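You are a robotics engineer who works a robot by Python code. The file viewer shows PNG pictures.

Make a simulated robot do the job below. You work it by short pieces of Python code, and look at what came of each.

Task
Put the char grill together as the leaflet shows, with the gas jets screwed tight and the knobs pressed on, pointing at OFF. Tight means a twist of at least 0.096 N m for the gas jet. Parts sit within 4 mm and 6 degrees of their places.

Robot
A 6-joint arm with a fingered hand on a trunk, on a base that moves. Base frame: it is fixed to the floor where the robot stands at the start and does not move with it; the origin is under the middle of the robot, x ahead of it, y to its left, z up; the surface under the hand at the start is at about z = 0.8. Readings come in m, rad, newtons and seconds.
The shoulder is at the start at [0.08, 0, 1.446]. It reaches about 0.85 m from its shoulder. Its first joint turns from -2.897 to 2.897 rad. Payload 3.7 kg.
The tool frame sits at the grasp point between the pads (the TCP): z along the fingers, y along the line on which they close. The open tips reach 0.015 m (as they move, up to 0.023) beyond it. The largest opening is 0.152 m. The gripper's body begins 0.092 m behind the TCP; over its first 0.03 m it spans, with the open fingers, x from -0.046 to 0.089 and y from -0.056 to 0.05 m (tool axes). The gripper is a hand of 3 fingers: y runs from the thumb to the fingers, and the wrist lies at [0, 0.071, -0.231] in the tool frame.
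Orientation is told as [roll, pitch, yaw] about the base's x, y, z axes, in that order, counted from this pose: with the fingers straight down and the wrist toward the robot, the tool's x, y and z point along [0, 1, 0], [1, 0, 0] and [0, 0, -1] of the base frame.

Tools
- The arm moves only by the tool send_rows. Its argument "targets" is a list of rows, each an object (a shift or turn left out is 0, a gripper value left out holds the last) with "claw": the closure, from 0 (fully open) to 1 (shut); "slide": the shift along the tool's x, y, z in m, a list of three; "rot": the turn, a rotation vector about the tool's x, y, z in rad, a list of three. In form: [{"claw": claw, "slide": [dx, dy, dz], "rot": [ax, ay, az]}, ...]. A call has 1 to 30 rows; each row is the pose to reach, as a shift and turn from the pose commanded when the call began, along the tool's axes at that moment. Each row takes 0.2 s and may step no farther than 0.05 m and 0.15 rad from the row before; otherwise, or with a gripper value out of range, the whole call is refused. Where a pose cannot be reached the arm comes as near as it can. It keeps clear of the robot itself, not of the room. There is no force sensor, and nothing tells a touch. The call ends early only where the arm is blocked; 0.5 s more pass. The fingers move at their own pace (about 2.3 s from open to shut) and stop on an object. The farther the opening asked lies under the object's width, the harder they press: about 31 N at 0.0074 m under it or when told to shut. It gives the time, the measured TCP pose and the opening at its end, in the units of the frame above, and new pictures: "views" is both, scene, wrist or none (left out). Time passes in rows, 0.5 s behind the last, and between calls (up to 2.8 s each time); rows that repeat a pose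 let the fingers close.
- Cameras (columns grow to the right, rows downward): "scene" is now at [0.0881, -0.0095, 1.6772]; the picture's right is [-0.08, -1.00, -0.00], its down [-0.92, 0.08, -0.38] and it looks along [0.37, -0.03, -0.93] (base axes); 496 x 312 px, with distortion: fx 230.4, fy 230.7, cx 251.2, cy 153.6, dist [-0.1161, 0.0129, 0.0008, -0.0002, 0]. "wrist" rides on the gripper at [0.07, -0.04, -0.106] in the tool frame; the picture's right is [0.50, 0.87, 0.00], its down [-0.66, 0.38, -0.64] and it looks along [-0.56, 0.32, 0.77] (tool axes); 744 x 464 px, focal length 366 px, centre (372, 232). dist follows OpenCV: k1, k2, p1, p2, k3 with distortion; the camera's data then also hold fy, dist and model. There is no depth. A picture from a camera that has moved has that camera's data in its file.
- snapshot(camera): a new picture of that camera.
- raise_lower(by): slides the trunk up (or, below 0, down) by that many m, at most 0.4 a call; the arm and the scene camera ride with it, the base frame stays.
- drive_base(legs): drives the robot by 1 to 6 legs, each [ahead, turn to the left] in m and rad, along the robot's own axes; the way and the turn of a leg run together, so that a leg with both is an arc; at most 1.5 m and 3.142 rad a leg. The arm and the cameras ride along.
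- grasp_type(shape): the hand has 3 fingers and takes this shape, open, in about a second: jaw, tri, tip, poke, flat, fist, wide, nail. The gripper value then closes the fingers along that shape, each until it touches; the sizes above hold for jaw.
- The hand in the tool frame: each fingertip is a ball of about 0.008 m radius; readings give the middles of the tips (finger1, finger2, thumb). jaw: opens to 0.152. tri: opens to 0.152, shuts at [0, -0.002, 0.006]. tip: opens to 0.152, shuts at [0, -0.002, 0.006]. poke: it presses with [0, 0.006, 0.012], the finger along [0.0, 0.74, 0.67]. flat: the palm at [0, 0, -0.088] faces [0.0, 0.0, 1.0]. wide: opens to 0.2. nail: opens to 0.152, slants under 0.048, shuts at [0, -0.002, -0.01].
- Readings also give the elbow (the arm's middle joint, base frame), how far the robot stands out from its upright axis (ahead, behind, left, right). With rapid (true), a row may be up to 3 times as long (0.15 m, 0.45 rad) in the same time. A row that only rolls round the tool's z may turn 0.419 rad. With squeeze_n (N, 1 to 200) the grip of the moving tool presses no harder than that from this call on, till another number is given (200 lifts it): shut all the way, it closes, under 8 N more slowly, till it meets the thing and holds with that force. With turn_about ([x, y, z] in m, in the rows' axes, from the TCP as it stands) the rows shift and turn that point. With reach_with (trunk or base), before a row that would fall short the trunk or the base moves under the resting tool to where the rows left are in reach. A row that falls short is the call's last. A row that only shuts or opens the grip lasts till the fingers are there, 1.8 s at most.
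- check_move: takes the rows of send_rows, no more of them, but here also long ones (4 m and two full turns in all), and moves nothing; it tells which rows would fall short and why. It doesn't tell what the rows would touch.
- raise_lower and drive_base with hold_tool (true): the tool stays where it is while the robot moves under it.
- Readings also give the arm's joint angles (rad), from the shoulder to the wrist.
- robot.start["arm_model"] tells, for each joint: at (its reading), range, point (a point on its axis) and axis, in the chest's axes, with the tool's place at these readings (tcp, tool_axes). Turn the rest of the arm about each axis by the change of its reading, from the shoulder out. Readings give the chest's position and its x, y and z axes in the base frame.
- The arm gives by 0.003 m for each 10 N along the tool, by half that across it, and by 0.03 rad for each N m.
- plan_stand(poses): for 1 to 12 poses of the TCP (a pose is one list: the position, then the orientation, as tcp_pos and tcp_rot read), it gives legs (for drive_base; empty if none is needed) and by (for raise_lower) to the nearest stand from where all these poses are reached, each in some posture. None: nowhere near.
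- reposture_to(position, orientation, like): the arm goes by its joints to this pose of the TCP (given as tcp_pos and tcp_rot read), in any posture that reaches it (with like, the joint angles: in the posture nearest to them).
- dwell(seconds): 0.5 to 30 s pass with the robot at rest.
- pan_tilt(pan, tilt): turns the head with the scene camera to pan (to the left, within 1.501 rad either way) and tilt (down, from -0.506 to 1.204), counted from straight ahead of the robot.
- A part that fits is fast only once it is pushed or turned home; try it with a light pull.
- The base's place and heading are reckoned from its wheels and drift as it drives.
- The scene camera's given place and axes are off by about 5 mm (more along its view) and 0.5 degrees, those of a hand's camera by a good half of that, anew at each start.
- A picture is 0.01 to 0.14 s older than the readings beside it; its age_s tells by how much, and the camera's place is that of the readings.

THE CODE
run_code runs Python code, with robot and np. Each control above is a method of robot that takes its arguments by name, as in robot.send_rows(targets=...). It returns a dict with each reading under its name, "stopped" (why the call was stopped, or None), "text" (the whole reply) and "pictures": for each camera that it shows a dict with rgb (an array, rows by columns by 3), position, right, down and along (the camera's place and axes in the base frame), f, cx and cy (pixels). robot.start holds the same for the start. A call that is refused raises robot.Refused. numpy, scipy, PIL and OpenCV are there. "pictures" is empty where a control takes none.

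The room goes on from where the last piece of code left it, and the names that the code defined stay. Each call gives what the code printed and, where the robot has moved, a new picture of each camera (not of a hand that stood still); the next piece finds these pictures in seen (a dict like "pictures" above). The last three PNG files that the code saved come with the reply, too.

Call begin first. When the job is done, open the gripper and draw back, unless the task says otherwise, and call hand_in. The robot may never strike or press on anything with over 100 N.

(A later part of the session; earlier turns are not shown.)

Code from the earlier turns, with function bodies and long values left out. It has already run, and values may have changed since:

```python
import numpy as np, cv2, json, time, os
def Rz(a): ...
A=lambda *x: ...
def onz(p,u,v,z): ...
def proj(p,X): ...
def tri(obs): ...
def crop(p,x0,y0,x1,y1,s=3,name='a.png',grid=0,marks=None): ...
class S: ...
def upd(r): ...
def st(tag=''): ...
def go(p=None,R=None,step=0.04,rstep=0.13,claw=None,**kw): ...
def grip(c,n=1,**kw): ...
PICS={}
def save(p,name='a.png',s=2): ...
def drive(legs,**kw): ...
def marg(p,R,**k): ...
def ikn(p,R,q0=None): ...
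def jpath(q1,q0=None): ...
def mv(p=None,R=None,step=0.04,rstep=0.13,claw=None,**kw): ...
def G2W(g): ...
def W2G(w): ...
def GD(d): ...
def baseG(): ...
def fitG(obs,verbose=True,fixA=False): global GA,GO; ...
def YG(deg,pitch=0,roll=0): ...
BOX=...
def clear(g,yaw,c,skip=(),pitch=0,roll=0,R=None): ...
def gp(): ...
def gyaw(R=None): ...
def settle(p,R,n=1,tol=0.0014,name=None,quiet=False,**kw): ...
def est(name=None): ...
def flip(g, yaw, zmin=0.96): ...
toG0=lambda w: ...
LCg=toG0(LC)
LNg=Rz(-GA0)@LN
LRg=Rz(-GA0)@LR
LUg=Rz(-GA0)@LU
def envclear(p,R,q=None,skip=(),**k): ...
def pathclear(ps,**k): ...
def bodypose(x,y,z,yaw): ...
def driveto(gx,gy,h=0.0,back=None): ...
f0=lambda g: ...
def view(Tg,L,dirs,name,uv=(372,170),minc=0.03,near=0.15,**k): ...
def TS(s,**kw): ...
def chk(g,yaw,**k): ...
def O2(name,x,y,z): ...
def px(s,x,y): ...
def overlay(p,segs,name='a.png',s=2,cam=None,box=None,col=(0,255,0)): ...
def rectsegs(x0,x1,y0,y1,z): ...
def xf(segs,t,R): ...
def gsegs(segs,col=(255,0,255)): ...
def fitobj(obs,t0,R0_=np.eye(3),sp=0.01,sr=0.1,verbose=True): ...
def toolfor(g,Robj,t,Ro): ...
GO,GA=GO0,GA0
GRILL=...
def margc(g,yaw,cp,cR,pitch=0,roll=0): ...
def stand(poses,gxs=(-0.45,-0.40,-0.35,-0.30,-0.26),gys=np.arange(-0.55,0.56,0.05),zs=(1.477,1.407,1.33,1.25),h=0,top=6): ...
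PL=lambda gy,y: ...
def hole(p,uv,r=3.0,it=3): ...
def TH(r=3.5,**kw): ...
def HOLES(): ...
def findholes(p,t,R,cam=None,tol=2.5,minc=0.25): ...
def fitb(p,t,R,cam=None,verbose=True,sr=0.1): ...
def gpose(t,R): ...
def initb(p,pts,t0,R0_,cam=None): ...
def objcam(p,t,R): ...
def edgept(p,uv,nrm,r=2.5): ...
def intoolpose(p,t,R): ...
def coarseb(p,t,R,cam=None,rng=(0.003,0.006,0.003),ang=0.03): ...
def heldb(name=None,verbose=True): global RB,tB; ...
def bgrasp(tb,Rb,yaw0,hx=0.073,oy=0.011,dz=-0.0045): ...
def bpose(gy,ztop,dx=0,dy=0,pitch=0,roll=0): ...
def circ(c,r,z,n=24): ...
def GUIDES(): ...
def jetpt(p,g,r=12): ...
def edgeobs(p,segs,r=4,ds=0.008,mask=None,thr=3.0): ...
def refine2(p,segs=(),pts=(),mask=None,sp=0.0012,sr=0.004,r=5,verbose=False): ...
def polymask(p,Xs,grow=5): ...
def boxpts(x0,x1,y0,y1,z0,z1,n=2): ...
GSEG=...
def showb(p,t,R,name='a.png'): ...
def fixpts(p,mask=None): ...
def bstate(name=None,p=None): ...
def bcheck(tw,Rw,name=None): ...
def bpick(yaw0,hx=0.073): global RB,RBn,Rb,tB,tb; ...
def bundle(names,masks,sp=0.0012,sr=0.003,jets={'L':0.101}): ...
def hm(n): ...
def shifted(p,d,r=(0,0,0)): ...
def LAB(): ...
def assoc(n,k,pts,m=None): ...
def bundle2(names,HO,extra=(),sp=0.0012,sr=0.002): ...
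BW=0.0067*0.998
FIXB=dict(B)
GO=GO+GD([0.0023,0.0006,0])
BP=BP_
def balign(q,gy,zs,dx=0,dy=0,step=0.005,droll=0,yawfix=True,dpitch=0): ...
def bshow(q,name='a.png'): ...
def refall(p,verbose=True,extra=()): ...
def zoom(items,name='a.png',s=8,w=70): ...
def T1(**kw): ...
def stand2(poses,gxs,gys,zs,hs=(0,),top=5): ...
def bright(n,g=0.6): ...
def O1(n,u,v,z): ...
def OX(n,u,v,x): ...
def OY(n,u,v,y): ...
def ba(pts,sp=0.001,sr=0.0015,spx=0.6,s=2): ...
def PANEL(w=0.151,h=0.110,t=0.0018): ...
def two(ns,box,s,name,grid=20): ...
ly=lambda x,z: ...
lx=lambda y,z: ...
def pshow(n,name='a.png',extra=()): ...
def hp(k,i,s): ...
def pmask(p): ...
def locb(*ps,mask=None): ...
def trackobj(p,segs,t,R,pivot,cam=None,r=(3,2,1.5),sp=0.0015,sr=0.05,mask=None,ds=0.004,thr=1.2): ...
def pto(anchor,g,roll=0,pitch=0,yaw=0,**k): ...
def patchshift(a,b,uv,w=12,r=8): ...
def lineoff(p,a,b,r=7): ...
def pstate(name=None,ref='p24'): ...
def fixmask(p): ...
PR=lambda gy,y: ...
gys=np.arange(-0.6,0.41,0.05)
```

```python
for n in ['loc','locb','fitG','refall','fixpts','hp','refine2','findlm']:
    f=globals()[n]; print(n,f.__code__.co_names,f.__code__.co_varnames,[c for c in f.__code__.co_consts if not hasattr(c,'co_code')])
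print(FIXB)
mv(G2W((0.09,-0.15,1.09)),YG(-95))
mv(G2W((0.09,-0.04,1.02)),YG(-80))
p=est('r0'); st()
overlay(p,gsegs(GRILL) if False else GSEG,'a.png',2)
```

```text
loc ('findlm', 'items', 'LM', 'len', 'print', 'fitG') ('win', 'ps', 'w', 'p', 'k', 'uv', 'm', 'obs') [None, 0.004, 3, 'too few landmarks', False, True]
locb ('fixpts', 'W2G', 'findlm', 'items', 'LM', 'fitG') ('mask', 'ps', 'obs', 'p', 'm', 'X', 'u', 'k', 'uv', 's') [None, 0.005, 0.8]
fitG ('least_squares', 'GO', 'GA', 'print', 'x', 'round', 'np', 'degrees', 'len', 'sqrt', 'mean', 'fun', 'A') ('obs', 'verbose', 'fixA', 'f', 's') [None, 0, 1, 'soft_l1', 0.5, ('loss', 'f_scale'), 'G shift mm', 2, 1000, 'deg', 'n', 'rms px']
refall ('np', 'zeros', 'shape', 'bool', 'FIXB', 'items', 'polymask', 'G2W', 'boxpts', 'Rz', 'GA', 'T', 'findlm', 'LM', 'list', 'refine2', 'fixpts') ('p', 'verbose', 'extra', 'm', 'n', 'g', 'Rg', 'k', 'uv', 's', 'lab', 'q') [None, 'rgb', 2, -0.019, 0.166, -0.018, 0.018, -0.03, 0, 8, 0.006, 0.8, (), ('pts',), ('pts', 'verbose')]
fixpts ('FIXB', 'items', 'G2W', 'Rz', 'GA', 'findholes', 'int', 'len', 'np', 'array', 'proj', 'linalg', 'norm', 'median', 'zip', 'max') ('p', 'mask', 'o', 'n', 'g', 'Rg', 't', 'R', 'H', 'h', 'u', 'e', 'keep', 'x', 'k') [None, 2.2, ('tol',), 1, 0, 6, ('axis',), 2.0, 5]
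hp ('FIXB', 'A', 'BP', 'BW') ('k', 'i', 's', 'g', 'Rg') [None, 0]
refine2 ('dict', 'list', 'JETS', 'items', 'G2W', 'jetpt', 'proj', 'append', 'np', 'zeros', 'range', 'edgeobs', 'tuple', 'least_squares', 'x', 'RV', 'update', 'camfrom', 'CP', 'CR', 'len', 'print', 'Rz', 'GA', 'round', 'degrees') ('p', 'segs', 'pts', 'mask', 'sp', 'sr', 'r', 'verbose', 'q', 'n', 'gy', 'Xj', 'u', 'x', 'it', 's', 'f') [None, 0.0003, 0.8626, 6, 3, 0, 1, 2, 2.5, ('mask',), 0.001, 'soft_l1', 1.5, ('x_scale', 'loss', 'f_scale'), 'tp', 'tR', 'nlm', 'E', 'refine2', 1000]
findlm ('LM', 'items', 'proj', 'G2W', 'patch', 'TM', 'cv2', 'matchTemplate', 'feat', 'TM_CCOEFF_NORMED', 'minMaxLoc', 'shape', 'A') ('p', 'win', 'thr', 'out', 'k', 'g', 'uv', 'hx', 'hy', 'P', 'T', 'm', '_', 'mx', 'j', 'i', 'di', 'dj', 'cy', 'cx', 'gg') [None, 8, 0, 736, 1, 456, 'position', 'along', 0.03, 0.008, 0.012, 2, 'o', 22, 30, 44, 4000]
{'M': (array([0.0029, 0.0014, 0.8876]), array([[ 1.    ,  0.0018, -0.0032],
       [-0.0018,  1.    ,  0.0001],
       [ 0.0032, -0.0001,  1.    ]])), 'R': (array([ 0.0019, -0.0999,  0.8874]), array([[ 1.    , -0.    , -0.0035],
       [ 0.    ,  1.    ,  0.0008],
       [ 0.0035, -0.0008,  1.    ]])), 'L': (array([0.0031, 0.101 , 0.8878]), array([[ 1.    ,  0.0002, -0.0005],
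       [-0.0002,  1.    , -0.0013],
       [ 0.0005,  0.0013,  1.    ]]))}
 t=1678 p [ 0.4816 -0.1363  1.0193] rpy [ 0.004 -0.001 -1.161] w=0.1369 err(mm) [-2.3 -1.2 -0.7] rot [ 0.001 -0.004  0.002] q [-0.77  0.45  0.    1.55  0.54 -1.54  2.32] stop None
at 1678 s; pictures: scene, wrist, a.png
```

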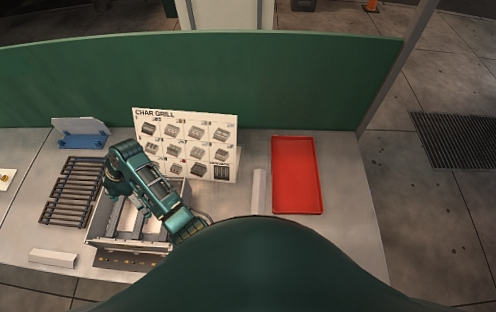

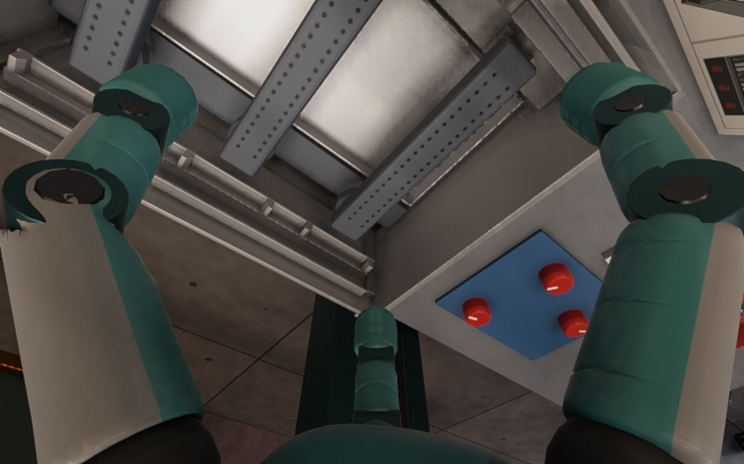

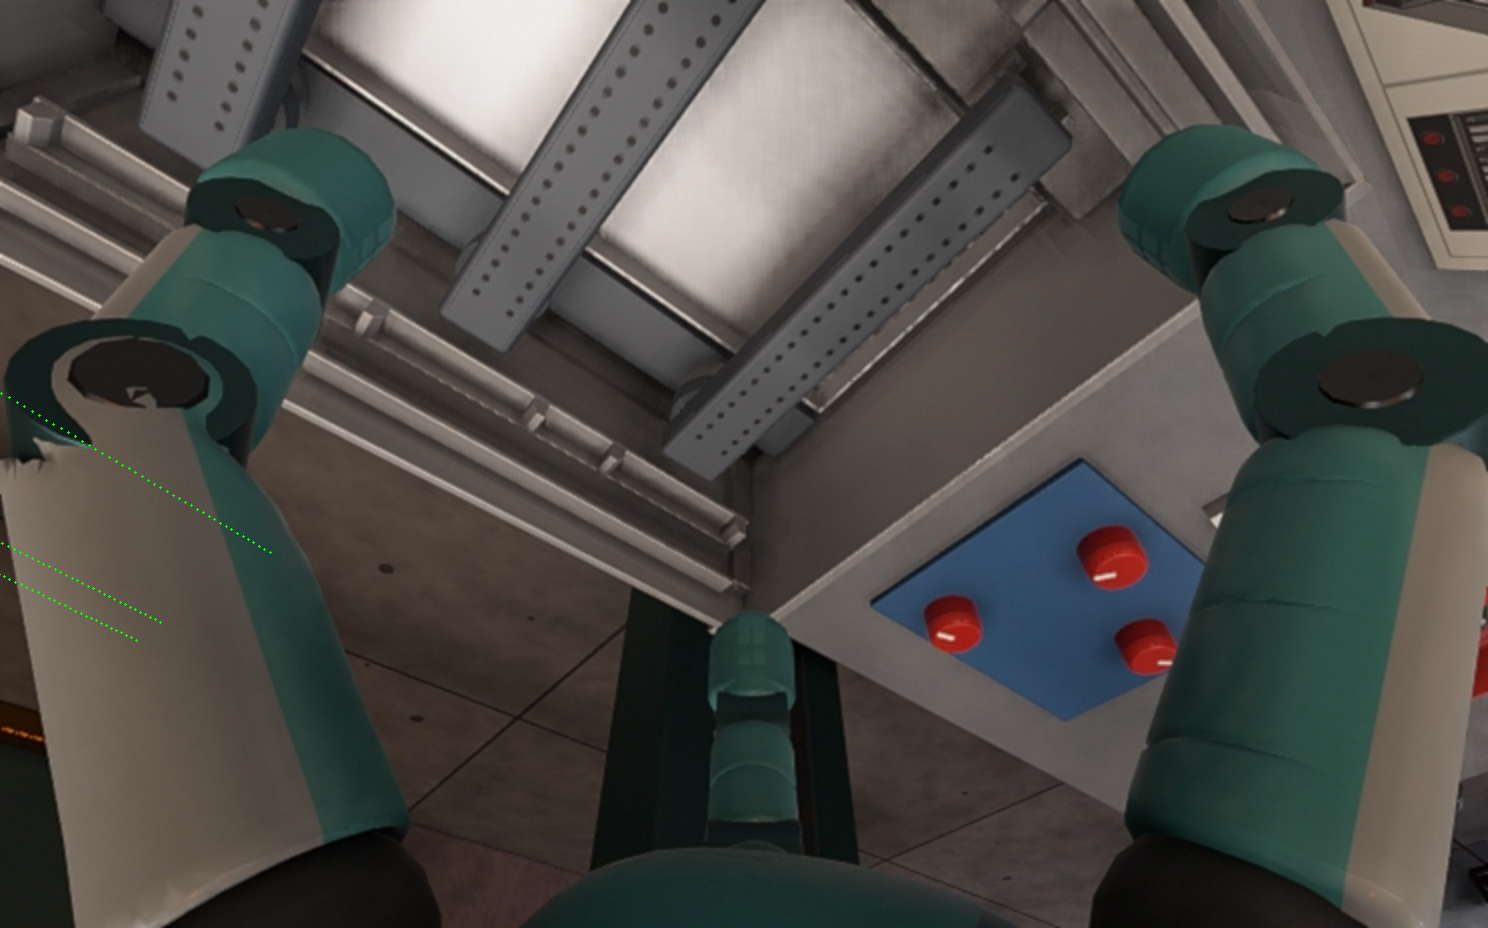

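```python
print([ (k,i,s,hp(k,i,s)) for k in 'MR' for i in (0,1) for s in (1,-1)], BP, BW)
f=[c for c in fitG.__code__.co_consts if hasattr(c,'co_code')][0]; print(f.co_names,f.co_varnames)
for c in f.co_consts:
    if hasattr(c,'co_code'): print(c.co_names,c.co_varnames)
for k,i,s in [('M',0,1),('M',0,-1),('R',0,1),('R',0,-1),('L',0,1),('L',0,-1)]:
    print(k,i,s,proj(p,G2W(hp(k,i,s)))*2)
print(GO,GA)
import dis
dis.dis(f)
```

```text
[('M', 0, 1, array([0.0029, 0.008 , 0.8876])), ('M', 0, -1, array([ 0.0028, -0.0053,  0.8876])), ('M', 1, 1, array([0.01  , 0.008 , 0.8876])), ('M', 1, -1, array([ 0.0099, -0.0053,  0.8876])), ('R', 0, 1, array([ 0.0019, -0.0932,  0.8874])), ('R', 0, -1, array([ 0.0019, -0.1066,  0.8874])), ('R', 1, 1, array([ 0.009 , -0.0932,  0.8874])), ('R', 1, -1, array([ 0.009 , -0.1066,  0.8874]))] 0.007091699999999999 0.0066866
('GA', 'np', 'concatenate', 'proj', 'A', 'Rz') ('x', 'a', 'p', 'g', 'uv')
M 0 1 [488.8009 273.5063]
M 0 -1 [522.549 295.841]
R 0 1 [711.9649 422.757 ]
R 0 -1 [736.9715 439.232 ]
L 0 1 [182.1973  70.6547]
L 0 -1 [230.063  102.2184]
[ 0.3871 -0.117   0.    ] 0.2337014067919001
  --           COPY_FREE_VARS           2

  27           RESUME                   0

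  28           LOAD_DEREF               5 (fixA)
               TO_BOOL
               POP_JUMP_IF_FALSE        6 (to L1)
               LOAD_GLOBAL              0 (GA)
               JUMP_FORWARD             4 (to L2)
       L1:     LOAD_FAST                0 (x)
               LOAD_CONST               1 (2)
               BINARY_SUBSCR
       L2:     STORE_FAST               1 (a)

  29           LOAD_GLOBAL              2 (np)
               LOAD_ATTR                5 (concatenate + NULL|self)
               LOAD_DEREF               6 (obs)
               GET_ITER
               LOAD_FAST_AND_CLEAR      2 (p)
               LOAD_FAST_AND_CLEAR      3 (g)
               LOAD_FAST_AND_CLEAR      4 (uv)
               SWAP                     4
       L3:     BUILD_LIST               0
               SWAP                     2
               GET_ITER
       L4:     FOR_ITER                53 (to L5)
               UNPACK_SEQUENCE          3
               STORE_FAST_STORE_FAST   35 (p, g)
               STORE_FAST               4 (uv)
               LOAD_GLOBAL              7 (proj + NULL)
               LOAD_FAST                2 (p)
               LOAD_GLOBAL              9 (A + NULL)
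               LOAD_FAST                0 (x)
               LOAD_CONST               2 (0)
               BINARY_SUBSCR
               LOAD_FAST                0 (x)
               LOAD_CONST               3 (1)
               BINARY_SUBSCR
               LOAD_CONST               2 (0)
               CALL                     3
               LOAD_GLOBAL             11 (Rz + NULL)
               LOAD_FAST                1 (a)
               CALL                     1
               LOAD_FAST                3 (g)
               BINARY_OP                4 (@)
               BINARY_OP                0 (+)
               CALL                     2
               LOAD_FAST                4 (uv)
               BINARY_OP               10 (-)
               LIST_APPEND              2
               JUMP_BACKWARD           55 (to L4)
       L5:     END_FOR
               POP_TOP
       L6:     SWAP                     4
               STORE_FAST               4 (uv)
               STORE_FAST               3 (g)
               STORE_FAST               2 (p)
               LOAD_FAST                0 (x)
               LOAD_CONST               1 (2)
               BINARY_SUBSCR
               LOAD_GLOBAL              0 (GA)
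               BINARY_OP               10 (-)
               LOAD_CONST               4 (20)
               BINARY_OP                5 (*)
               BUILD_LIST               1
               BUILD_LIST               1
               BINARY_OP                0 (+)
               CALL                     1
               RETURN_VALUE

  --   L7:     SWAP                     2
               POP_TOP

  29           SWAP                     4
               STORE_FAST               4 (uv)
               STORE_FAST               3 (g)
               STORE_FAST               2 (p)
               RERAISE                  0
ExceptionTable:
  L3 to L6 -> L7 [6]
at 1678 s; pictures: none, as the robot has not moved
```

```python
obs=[(p,hp('M',0,1),A(476,292)/2),(p,hp('M',0,-1),A(512,313)/2),(p,hp('R',0,1),A(699,437)/2),(p,hp('R',0,-1),A(725,453)/2),(p,hp('L',0,1),A(172,96)/2),(p,hp('L',0,-1),A(219,126)/2)]
fitG(obs); locb(p)
print(baseG(),gp())
mv(G2W((0.12,-0.2,1.02)),YG(-100))
mv(G2W((0.20,-0.41,1.0)),YG(-120)); p1=est('r1')
mv(G2W((0.20,-0.42,0.92)),YG(-90)); p2=est('r2')
mv(G2W((0.25,-0.42,0.93)),YG(-150)); p3=est('r3')
save(p1,'a.png',2);save(p2,'b.png',2);save(p3,'c.png',2)
```

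```text
G shift mm [-8.9  -1.93] deg 0.06 n 6 rms px 0.57
G shift mm [0.12 0.47] deg 0.09 n 18 rms px 0.34
[-0.2735 -0.4268  0.0416] [  96.2  -41.5 1019.3]
at 1685 s; pictures: scene, wrist, a.png, b.png, c.png
```

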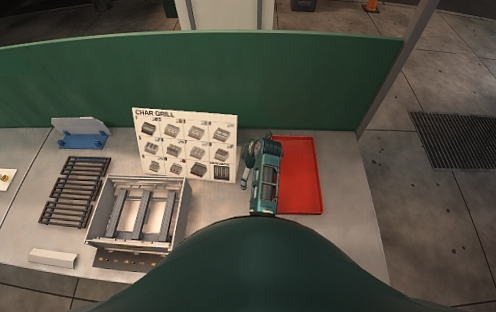

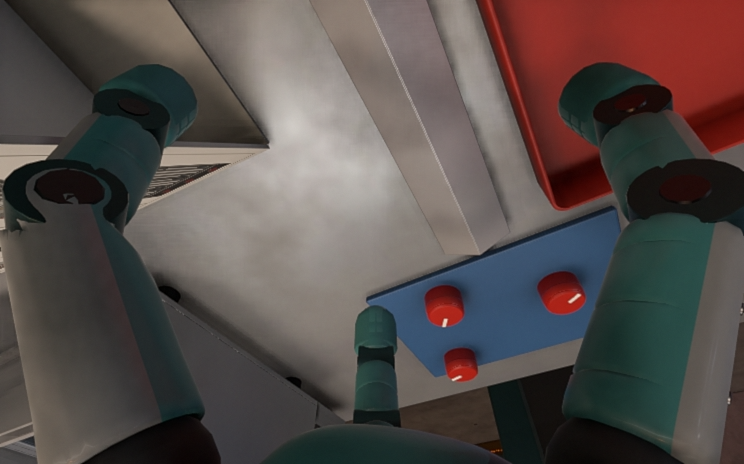

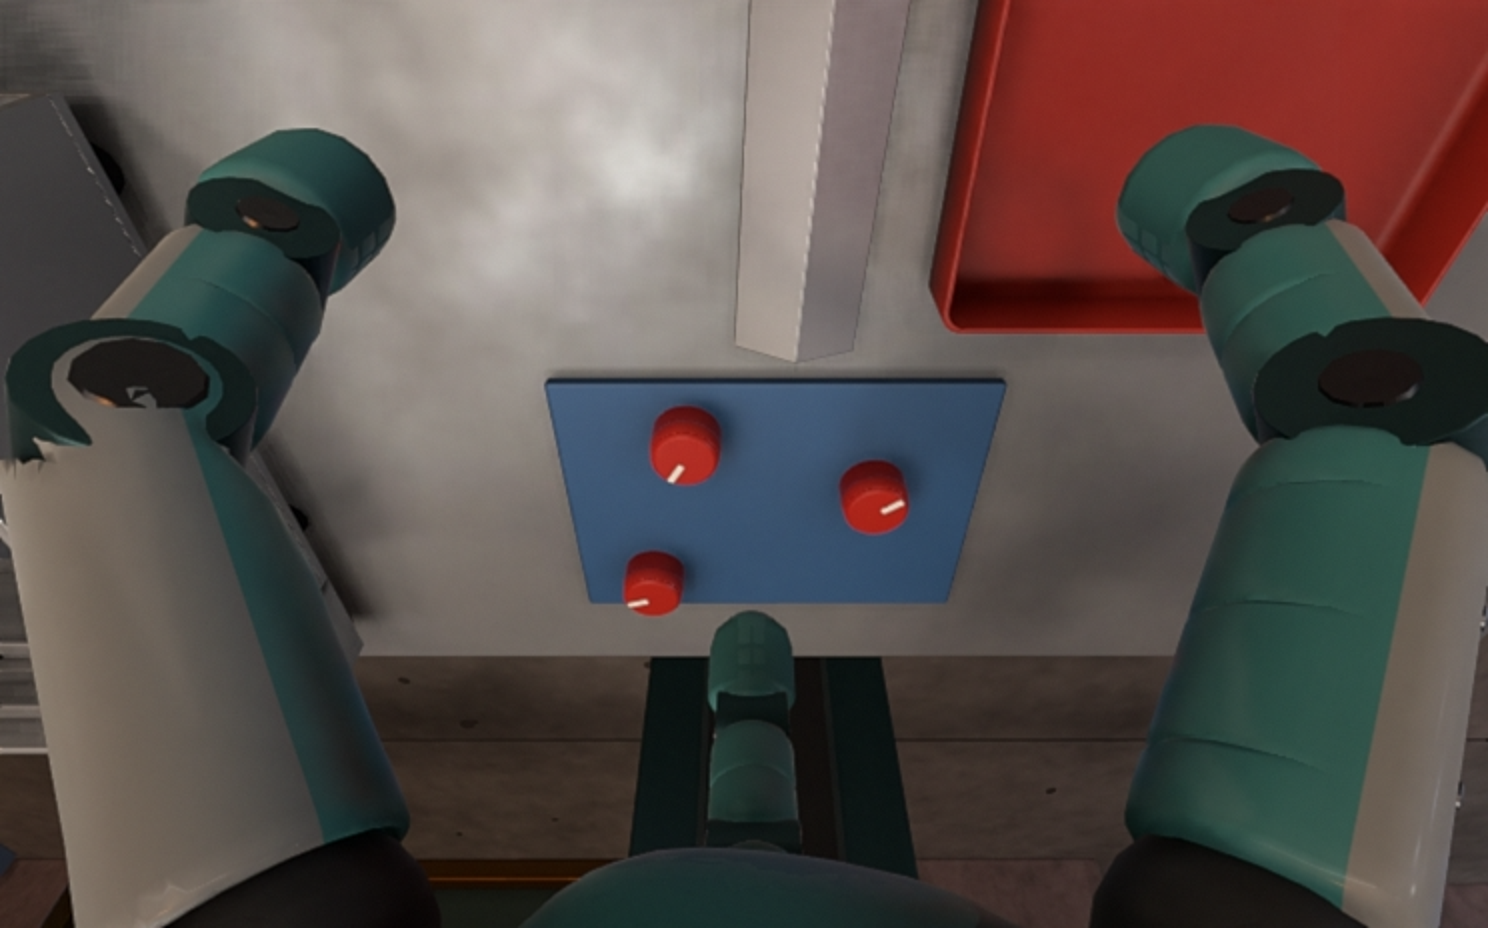

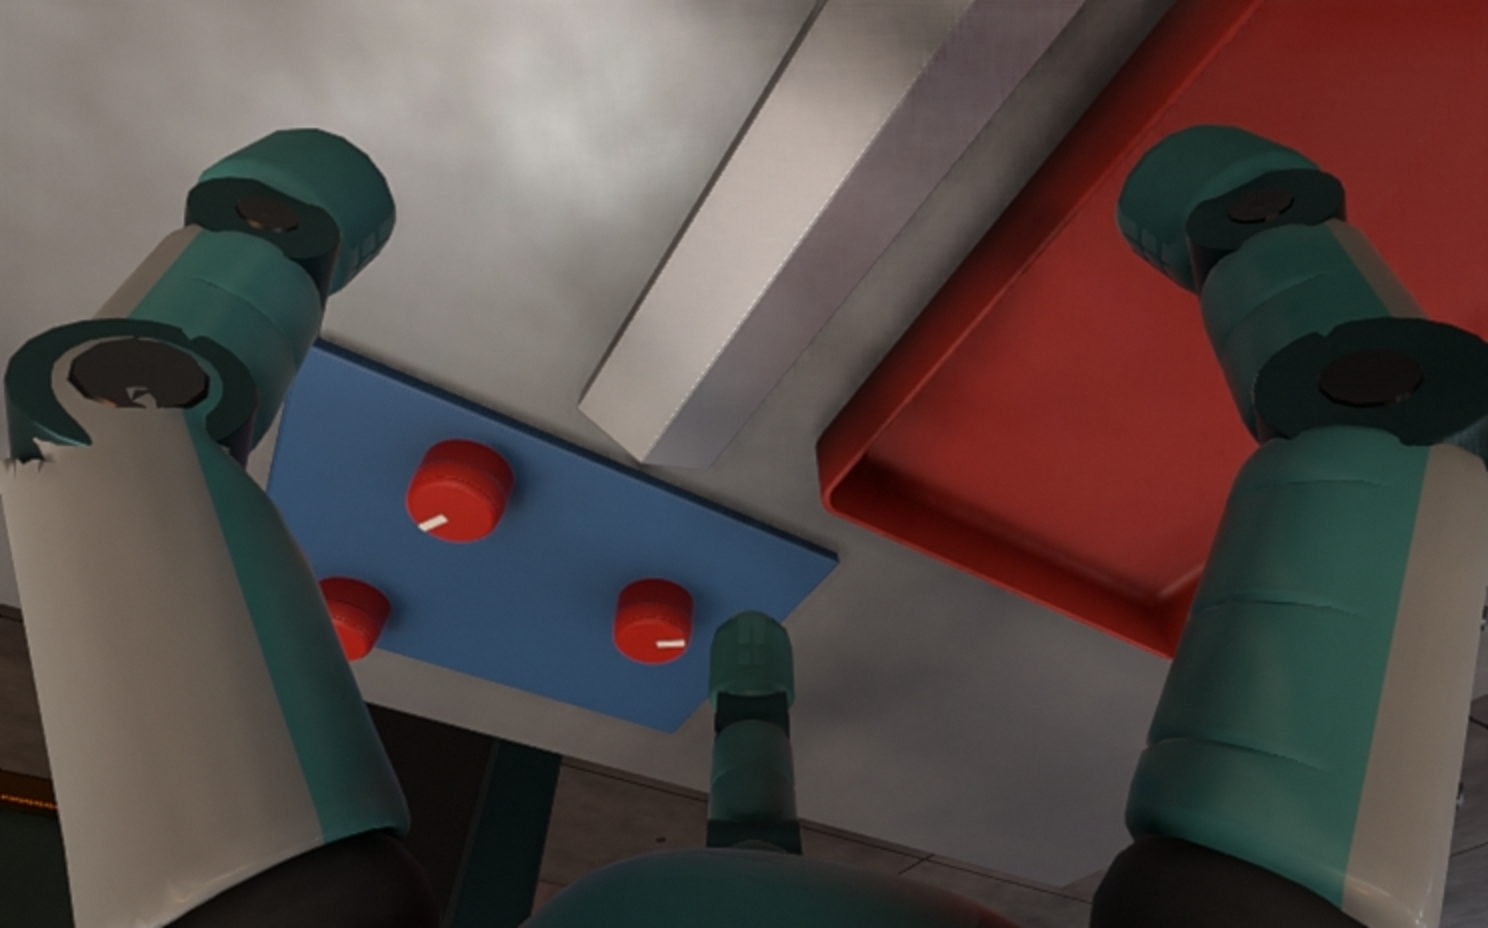

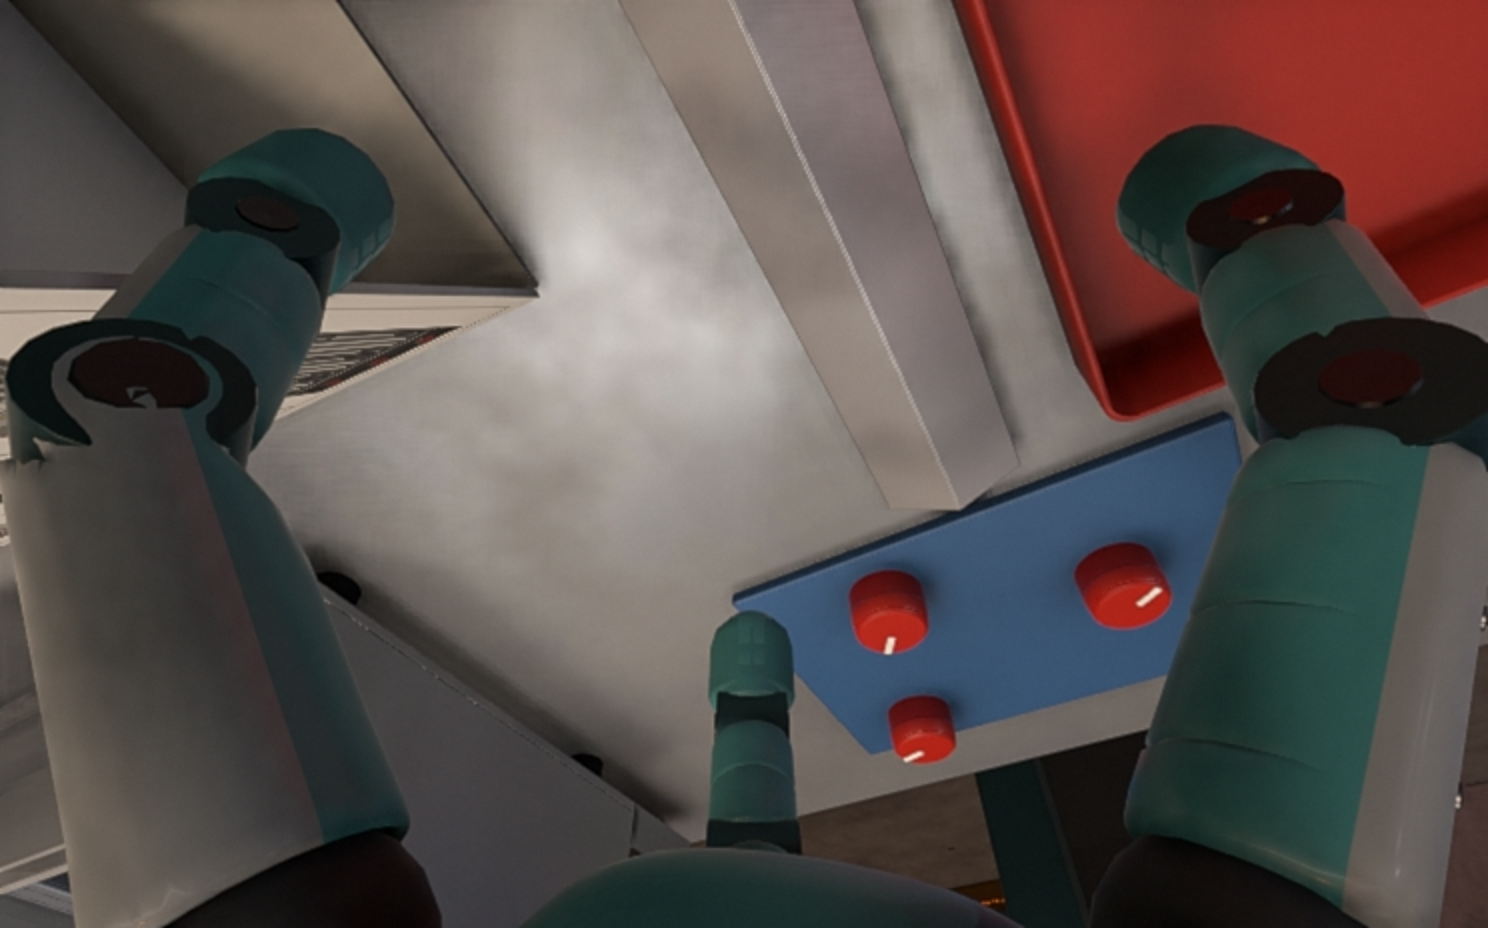

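```python
def T(obs):
    r=tri([(PICS[n],A(uv)/2) for n,uv in obs]); 
    X=r[0] if isinstance(r,tuple) else r
    return (W2G(X)*1000).round(1),[ (proj(PICS[n],X)*2-A(uv)).round(1) for n,uv in obs]
print('ridge',T([('r1',(796,361)),('r2',(643,461)),('r3',(959,510))]))
print('L',T([('r1',(736,345)),('r2',(581,406)),('r3',(889,506))]))
print('R',T([('r1',(853,350)),('r2',(711,467)),('r3',(1019,463))]))
print('tray',T([('r1',(948,322)),('r2',(824,503)),('r3',(1110,413))]))
def onz(p,uv,z):
    d=p['right']*(uv[0]-p['cx'])/p['f']+p['down']*(uv[1]-p['cy'])/p['f']+p['along']
    return W2G(p['position']+d*(z-p['position'][2])/d[2])
print('leaf corner',onz(PICS['r3'],A(538,292)/2,0.802), onz(PICS['r3'],A(340,0)/2,0.802))
for n,uv in [('r1',(835,0)),('r2',(973,0)),('r3',(735,0))]: print('ridge',onz(PICS[n],A(uv)/2,0.825))
for n,uv in [('r1',(751,0)),('r2',(829,0)),('r3',(618,0))]: print('L',onz(PICS[n],A(uv)/2,0.812))
for n,uv in [('r1',(910,0)),('r2',(1088,0)),('r3',(855,0))]: print('R',onz(PICS[n],A(uv)/2,0.812))
print(LCg,LRg,LUg,LNg)
```

```text
Traceback (most recent call last):
  File "code229", line 5, in <module>
    print('ridge',T([('r1',(796,361)),('r2',(643,461)),('r3',(959,510))]))
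                  ~^^^^^^^^^^^^^^^^^^^^^^^^^^^^^^^^^^^^^^^^^^^^^^^^^^^^^^
  File "code229", line 2, in T
    r=tri([(PICS[n],A(uv)/2) for n,uv in obs]);
ValueError: not enough values to unpack (expected 3, got 2)
at 1685 s; pictures: none, as the robot has not moved
```

```python
def TT(obs,s=2):
    r=tri([(PICS[n],uv[0]/s,uv[1]/s) for n,uv in obs]); 
    X=r[0] if isinstance(r,tuple) else r
    return (W2G(X)*1000).round(1),[ (proj(PICS[n],X)*s-A(uv)).round(1) for n,uv in obs]
print('ridge',TT([('r1',(796,361)),('r2',(643,461)),('r3',(959,510))]))
print('L',TT([('r1',(736,345)),('r2',(581,406)),('r3',(889,506))]))
print('R',TT([('r1',(853,350)),('r2',(711,467)),('r3',(1019,463))]))
print('tray',TT([('r1',(948,322)),('r2',(824,503)),('r3',(1110,413))]))
def onz(p,uv,z):
    d=p['right']*(uv[0]-p['cx'])/p['f']+p['down']*(uv[1]-p['cy'])/p['f']+p['along']
    return W2G(p['position']+d*(z-p['position'][2])/d[2])
print('leaf corner',onz(PICS['r3'],A(538,292)/2,0.802), onz(PICS['r3'],A(340,0)/2,0.802))
for n,uv in [('r1',(835,0)),('r2',(973,0)),('r3',(735,0))]: print('ridge',onz(PICS[n],A(uv)/2,0.825))
for n,uv in [('r1',(751,0)),('r2',(829,0)),('r3',(618,0))]: print('L',onz(PICS[n],A(uv)/2,0.812))
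for n,uv in [('r1',(910,0)),('r2',(1088,0)),('r3',(855,0))]: print('R',onz(PICS[n],A(uv)/2,0.812))
print(LCg,LRg,LUg,LNg)
```

```text
ridge (array([ 102.1, -431.5,  828.3]), [array([-1.5, -1. ]), array([-0. ,  2.4]), array([ 0.5, -1.2])])
L (array([ 101.2, -404.6,  811.8]), [array([-1.2, -2.4]), array([-1.4,  1.6]), array([2.1, 0. ])])
R (array([  99.5, -459.4,  813.2]), [array([-0.8, -2.5]), array([-1.7,  3.1]), array([ 1., -1.])])
tray (array([ 125.7, -493.5,  836. ]), [array([-2.2, -0.3]), array([ 1.1, -3.5]), array([4.8, 2.8])])
leaf corner [ 0.2509 -0.3343  0.802 ] [ 0.3468 -0.3448  0.802 ]
ridge [ 0.2392 -0.4387  0.825 ]
ridge [ 0.2698 -0.439   0.825 ]
ridge [ 0.2945 -0.4415  0.825 ]
L [ 0.2374 -0.411   0.812 ]
L [ 0.2518 -0.4114  0.812 ]
L [ 0.3086 -0.4136  0.812 ]
R [ 0.2375 -0.4661  0.812 ]
R [ 0.2847 -0.4681  0.812 ]
R [ 0.2772 -0.4679  0.812 ]
[ 0.355  -0.1372  0.9322] [-0.0864 -0.9963  0.0013] [ 0.5004 -0.0329  0.8652] [-0.8619  0.0754  0.5014]
at 1685 s; pictures: none, as the robot has not moved
```

```python
print(onz(PICS['r2'],A(819,440)/2,0.802),onz(PICS['r2'],A(1178,0)/2,0.802))
print(onz(PICS['r2'],A(830,490)/2,0.836),onz(PICS['r2'],A(1248,0)/2,0.836))
print(onz(PICS['r3'],A(1077,360)/2,0.802),onz(PICS['r3'],A(953,0)/2,0.802))
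print(onz(PICS['r3'],A(1108,400)/2,0.836),onz(PICS['r3'],A(978,0)/2,0.836))
print(onz(PICS['r1'],A(932,285)/2,0.802),onz(PICS['r1'],A(980,0)/2,0.802))
print(onz(PICS['r1'],A(947,310)/2,0.836),onz(PICS['r1'],A(1000,0)/2,0.836))
crop(PICS['r2'],270,160,480,280,s=7,name='a.png',grid=20)
```

```text
[ 0.1264 -0.4938  0.802 ] [ 0.2975 -0.4929  0.802 ]
[ 0.1305 -0.4924  0.836 ] [ 0.3008 -0.4893  0.836 ]
[ 0.1275 -0.4926  0.802 ] [ 0.2619 -0.4918  0.802 ]
[ 0.1337 -0.493   0.836 ] [ 0.2669 -0.4922  0.836 ]
[ 0.1256 -0.4945  0.802 ] [ 0.2362 -0.4931  0.802 ]
[ 0.1312 -0.493   0.836 ] [ 0.2408 -0.49    0.836 ]
at 1685 s; pictures: a.png
```

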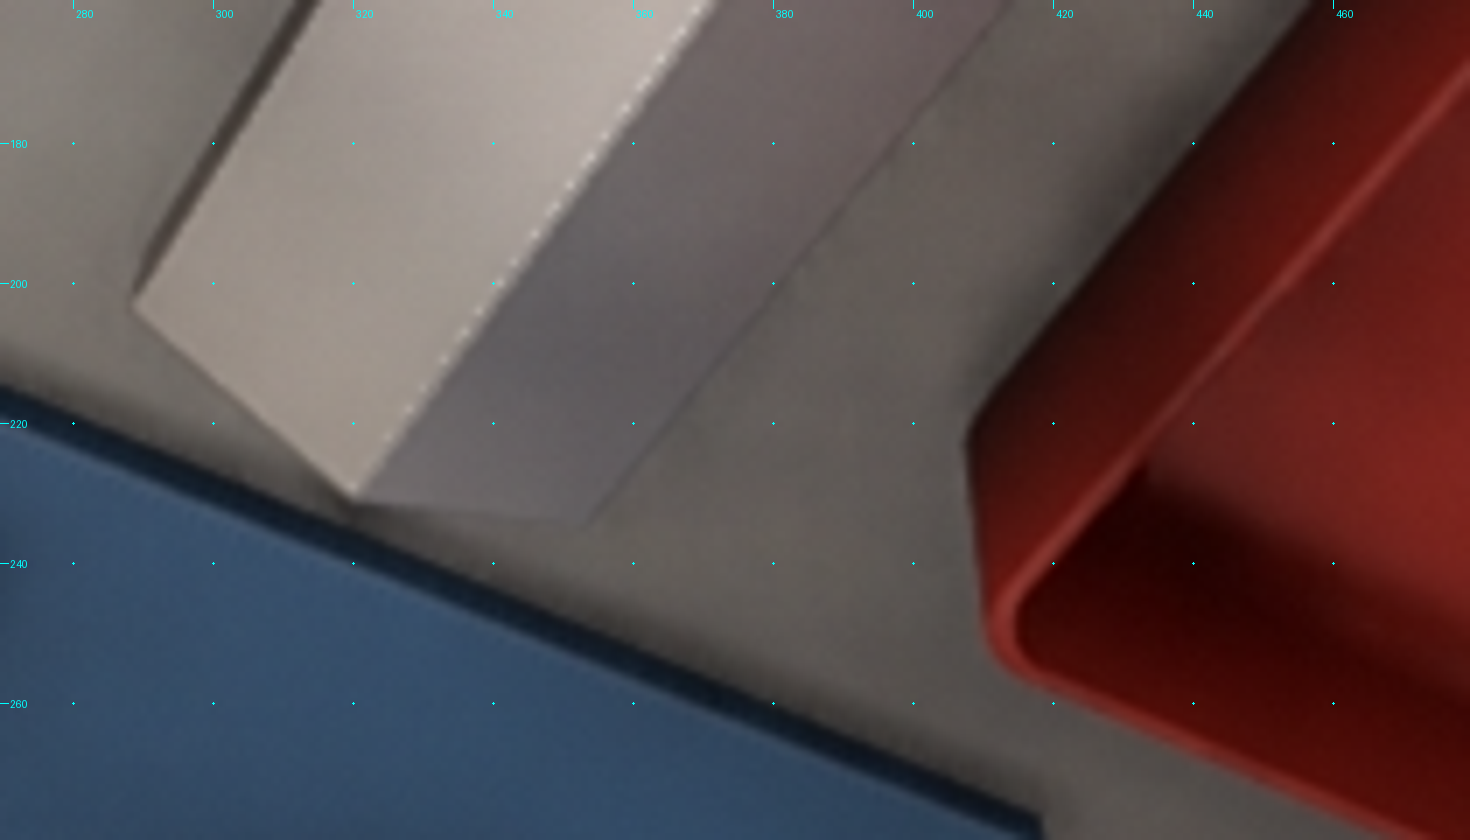

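```python
BOX['redtray']=([0.125,-0.72,0.8],[0.53,-0.4912,0.837])
RL,RW,RE,RH=0.216,0.0275,0.012,0.0275
def radsegs():
    s=[]
    for y,z in((-RW,0),(-RW,RE),(0,RH),(RW,RE),(RW,0)): s.append((A(-RL/2,y,z),A(RL/2,y,z)))
    for x in(-RL/2,RL/2):
        P=[A(x,-RW,0),A(x,-RW,RE),A(x,0,RH),A(x,RW,RE),A(x,RW,0)]
        s+=list(zip(P,P[1:]))
    return s
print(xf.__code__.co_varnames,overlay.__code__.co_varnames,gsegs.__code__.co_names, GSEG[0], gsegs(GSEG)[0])
g3=A(0.209,-0.437,0.8005);a3=-2.6
yaw=-90+a3
gt=g3+Rz(np.radians(a3))@A(0,-0.004,0.014)
print(gt,clear(gt,yaw,0.2),envclear(G2W(gt),YG(yaw),skip=('r3','table','redtray')),marg(G2W(gt),YG(yaw)))
mv(G2W((0.21,-0.43,0.93)),YG(yaw))
grip(0.2)
p=settle(G2W(gt+A(0,0,0.035)),YG(yaw),name='r4')
overlay(p,xf(radsegs(),G2W(g3),Rz(GA+np.radians(a3))),'a.png',2)
print(S.tips)
```

```text
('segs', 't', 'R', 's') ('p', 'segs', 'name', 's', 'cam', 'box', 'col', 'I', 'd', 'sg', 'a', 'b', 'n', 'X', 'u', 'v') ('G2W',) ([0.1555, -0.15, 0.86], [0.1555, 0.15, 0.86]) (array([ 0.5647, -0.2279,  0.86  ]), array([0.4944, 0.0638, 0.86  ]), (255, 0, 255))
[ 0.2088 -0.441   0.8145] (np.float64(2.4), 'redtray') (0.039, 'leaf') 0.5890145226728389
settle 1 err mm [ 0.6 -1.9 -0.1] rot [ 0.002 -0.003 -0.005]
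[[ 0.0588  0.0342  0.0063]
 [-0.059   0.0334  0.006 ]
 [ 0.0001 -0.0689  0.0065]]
at 1690 s; pictures: scene, wrist, a.png
```

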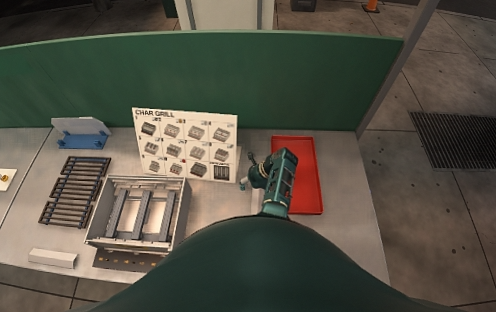

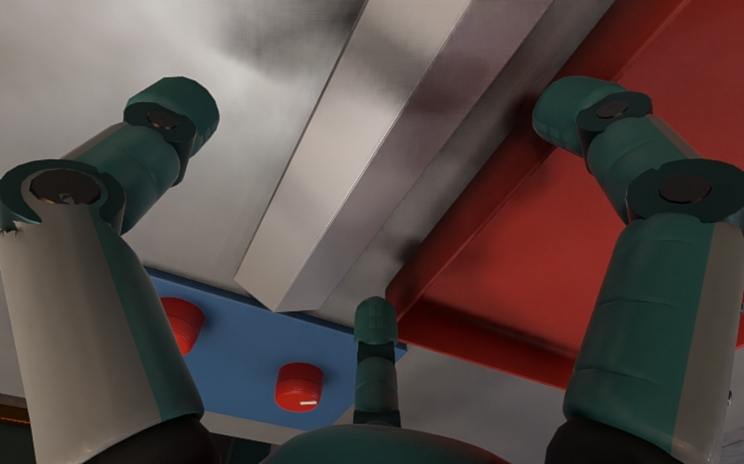

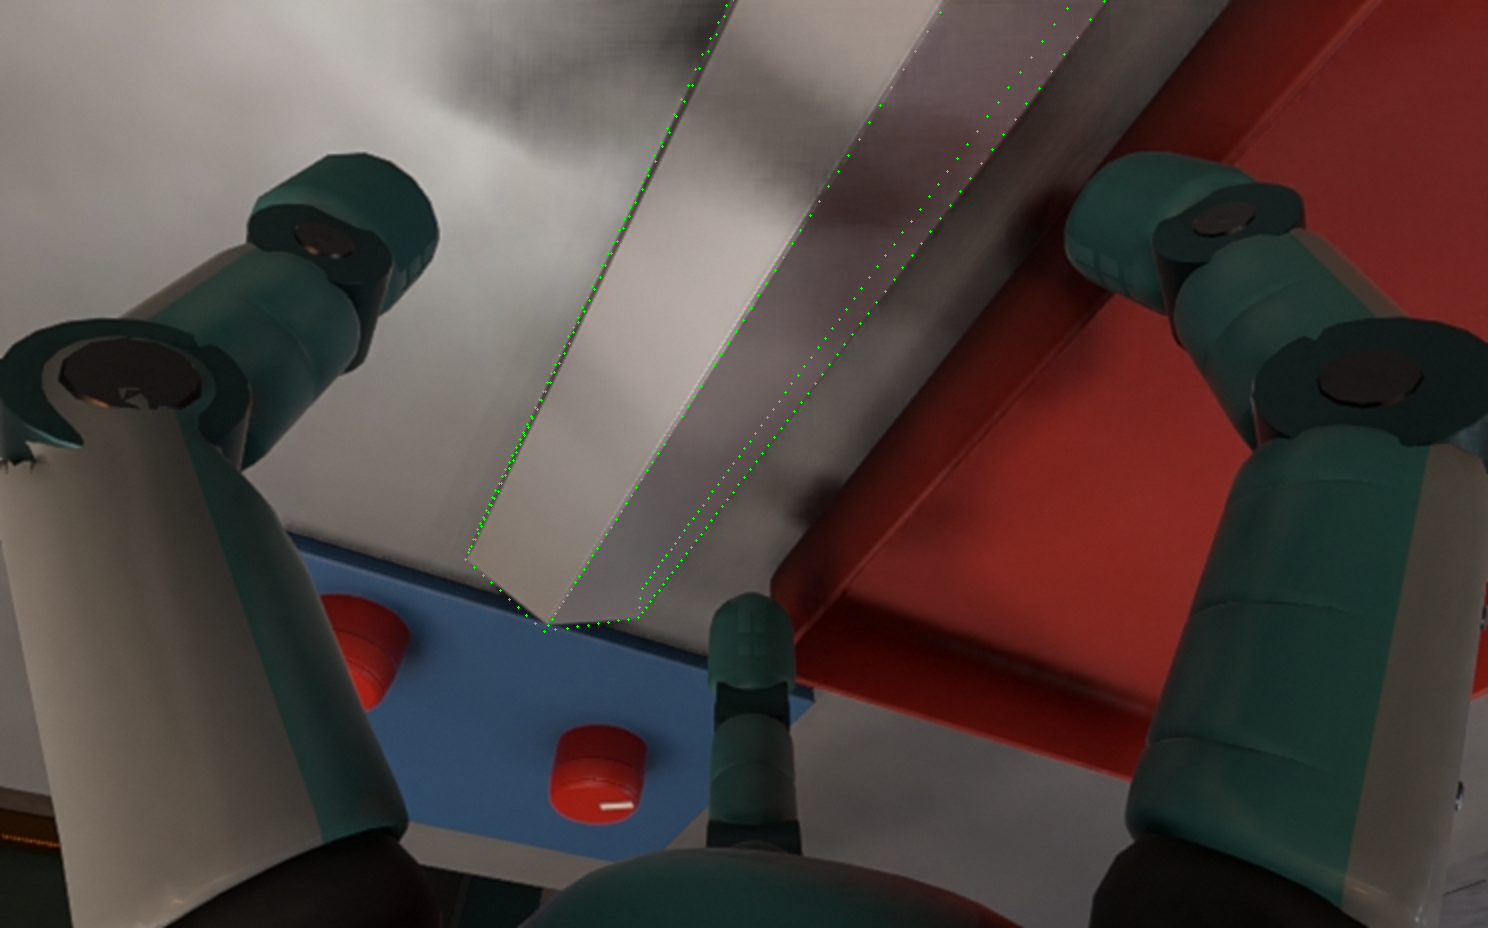

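```python
go(S.pc+GD((0,0.0015,-0.02)),step=0.01)
go(S.pc+GD((0,0,-0.015)),step=0.005)
p=est('r5');print(gp(),W2G(S.pe))
def tp(): return (S.tips*1000).round(1).tolist(), round(S.w*1000,1)
for c in (0.35,0.43,0.48,0.52):
    grip(c,n=3,squeeze_n=200); print(c,tp(),gp())
p=est('r6')
E=edgeobs(p,xf(radsegs(),G2W(g3),Rz(GA+np.radians(a3)))[:1]); print(E[:2])
two(['r5','r6'],(100,0,644,400),1.8,'a.png')
```

```text
[ 208.9 -439.6  815.2] [ 0.2089 -0.4393  0.8155]
0.35 ([[50.2, 28.5, 6.1], [-50.2, 29.8, 5.9], [-0.5, -58.0, 6.6]], 99.0) [ 208.7 -439.5  815.3]
0.43 ([[45.9, 26.9, 6.0], [-47.5, 27.1, 6.2], [-0.5, -51.6, 5.8]], 88.5) [ 209.1 -439.4  815.4]
0.48 ([[42.7, 24.5, 6.1], [-41.9, 25.2, 6.0], [0.4, -47.7, 6.5]], 80.7) [ 209.7 -438.9  815.1]
0.52 ([[34.8, 20.4, 5.6], [-34.9, 19.9, 5.0], [0.1, -49.2, 5.4]], 74.2) [ 207.9 -440.1  816.4]
[]
at 1699 s; pictures: scene, wrist, a.png
```

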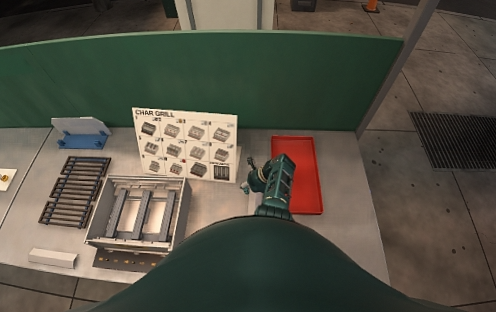

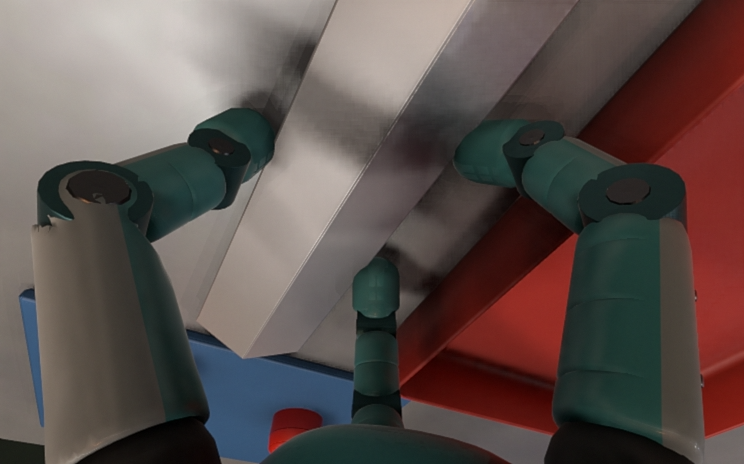

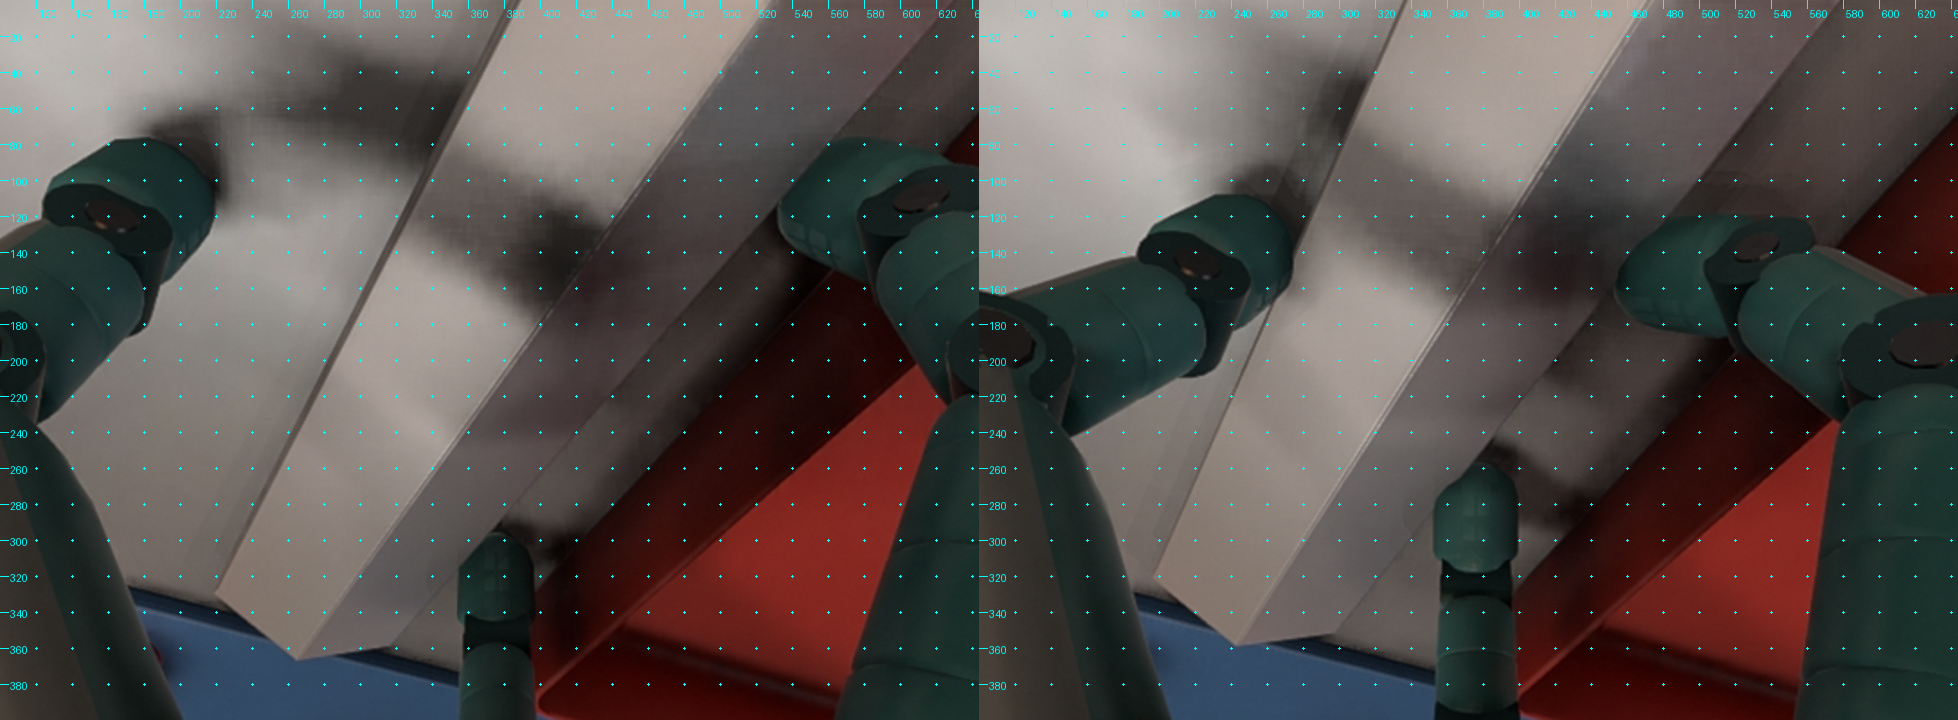

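```python
upd(robot.dwell(seconds=1.5));print(tp(),gp())
p=est('r6')
go(S.pc+A(0,0,0.01),step=0.003);print(tp(),gp())
p=est('r7')
upd(robot.dwell(seconds=3));print(tp(),gp())
p=est('r8')
two(['r6','r8'],(100,0,644,400),1.8,'a.png')
for uv in [(245,352),(200,320),(400,120),(300,80)]:
    print(uv,patchshift(PICS['r6'],PICS['r7'],uv),patchshift(PICS['r7'],PICS['r8'],uv))
```

```text
([[34.8, 20.4, 5.6], [-34.9, 19.9, 5.0], [0.4, -49.0, 6.5]], 73.6) [ 207.9 -440.2  816.5]
([[33.3, 19.3, 5.6], [-33.5, 19.2, 4.8], [-0.3, -40.5, 6.0]], 64.5) [ 209.6 -440.3  825.2]
([[39.2, 23.8, 6.0], [-39.0, 21.8, 6.3], [-0.1, -45.3, 6.3]], 74.0) [ 209.4 -440.   824.8]
(245, 352) (np.float64(8.0), np.float64(-8.0), 0.56) (np.float64(0.25), np.float64(0.75), 0.98)
(200, 320) (np.float64(8.0), np.float64(-8.0), 0.66) (np.float64(-5.0), np.float64(-1.0), 0.99)
(400, 120) (np.float64(-2.5), np.float64(-8.0), 0.92) (np.float64(1.0), np.float64(0.5), 0.96)
(300, 80) (np.float64(2.75), np.float64(-0.5), 0.82) (np.float64(1.0), np.float64(-0.5), 0.89)
at 1704 s; pictures: scene, wrist, a.png
```

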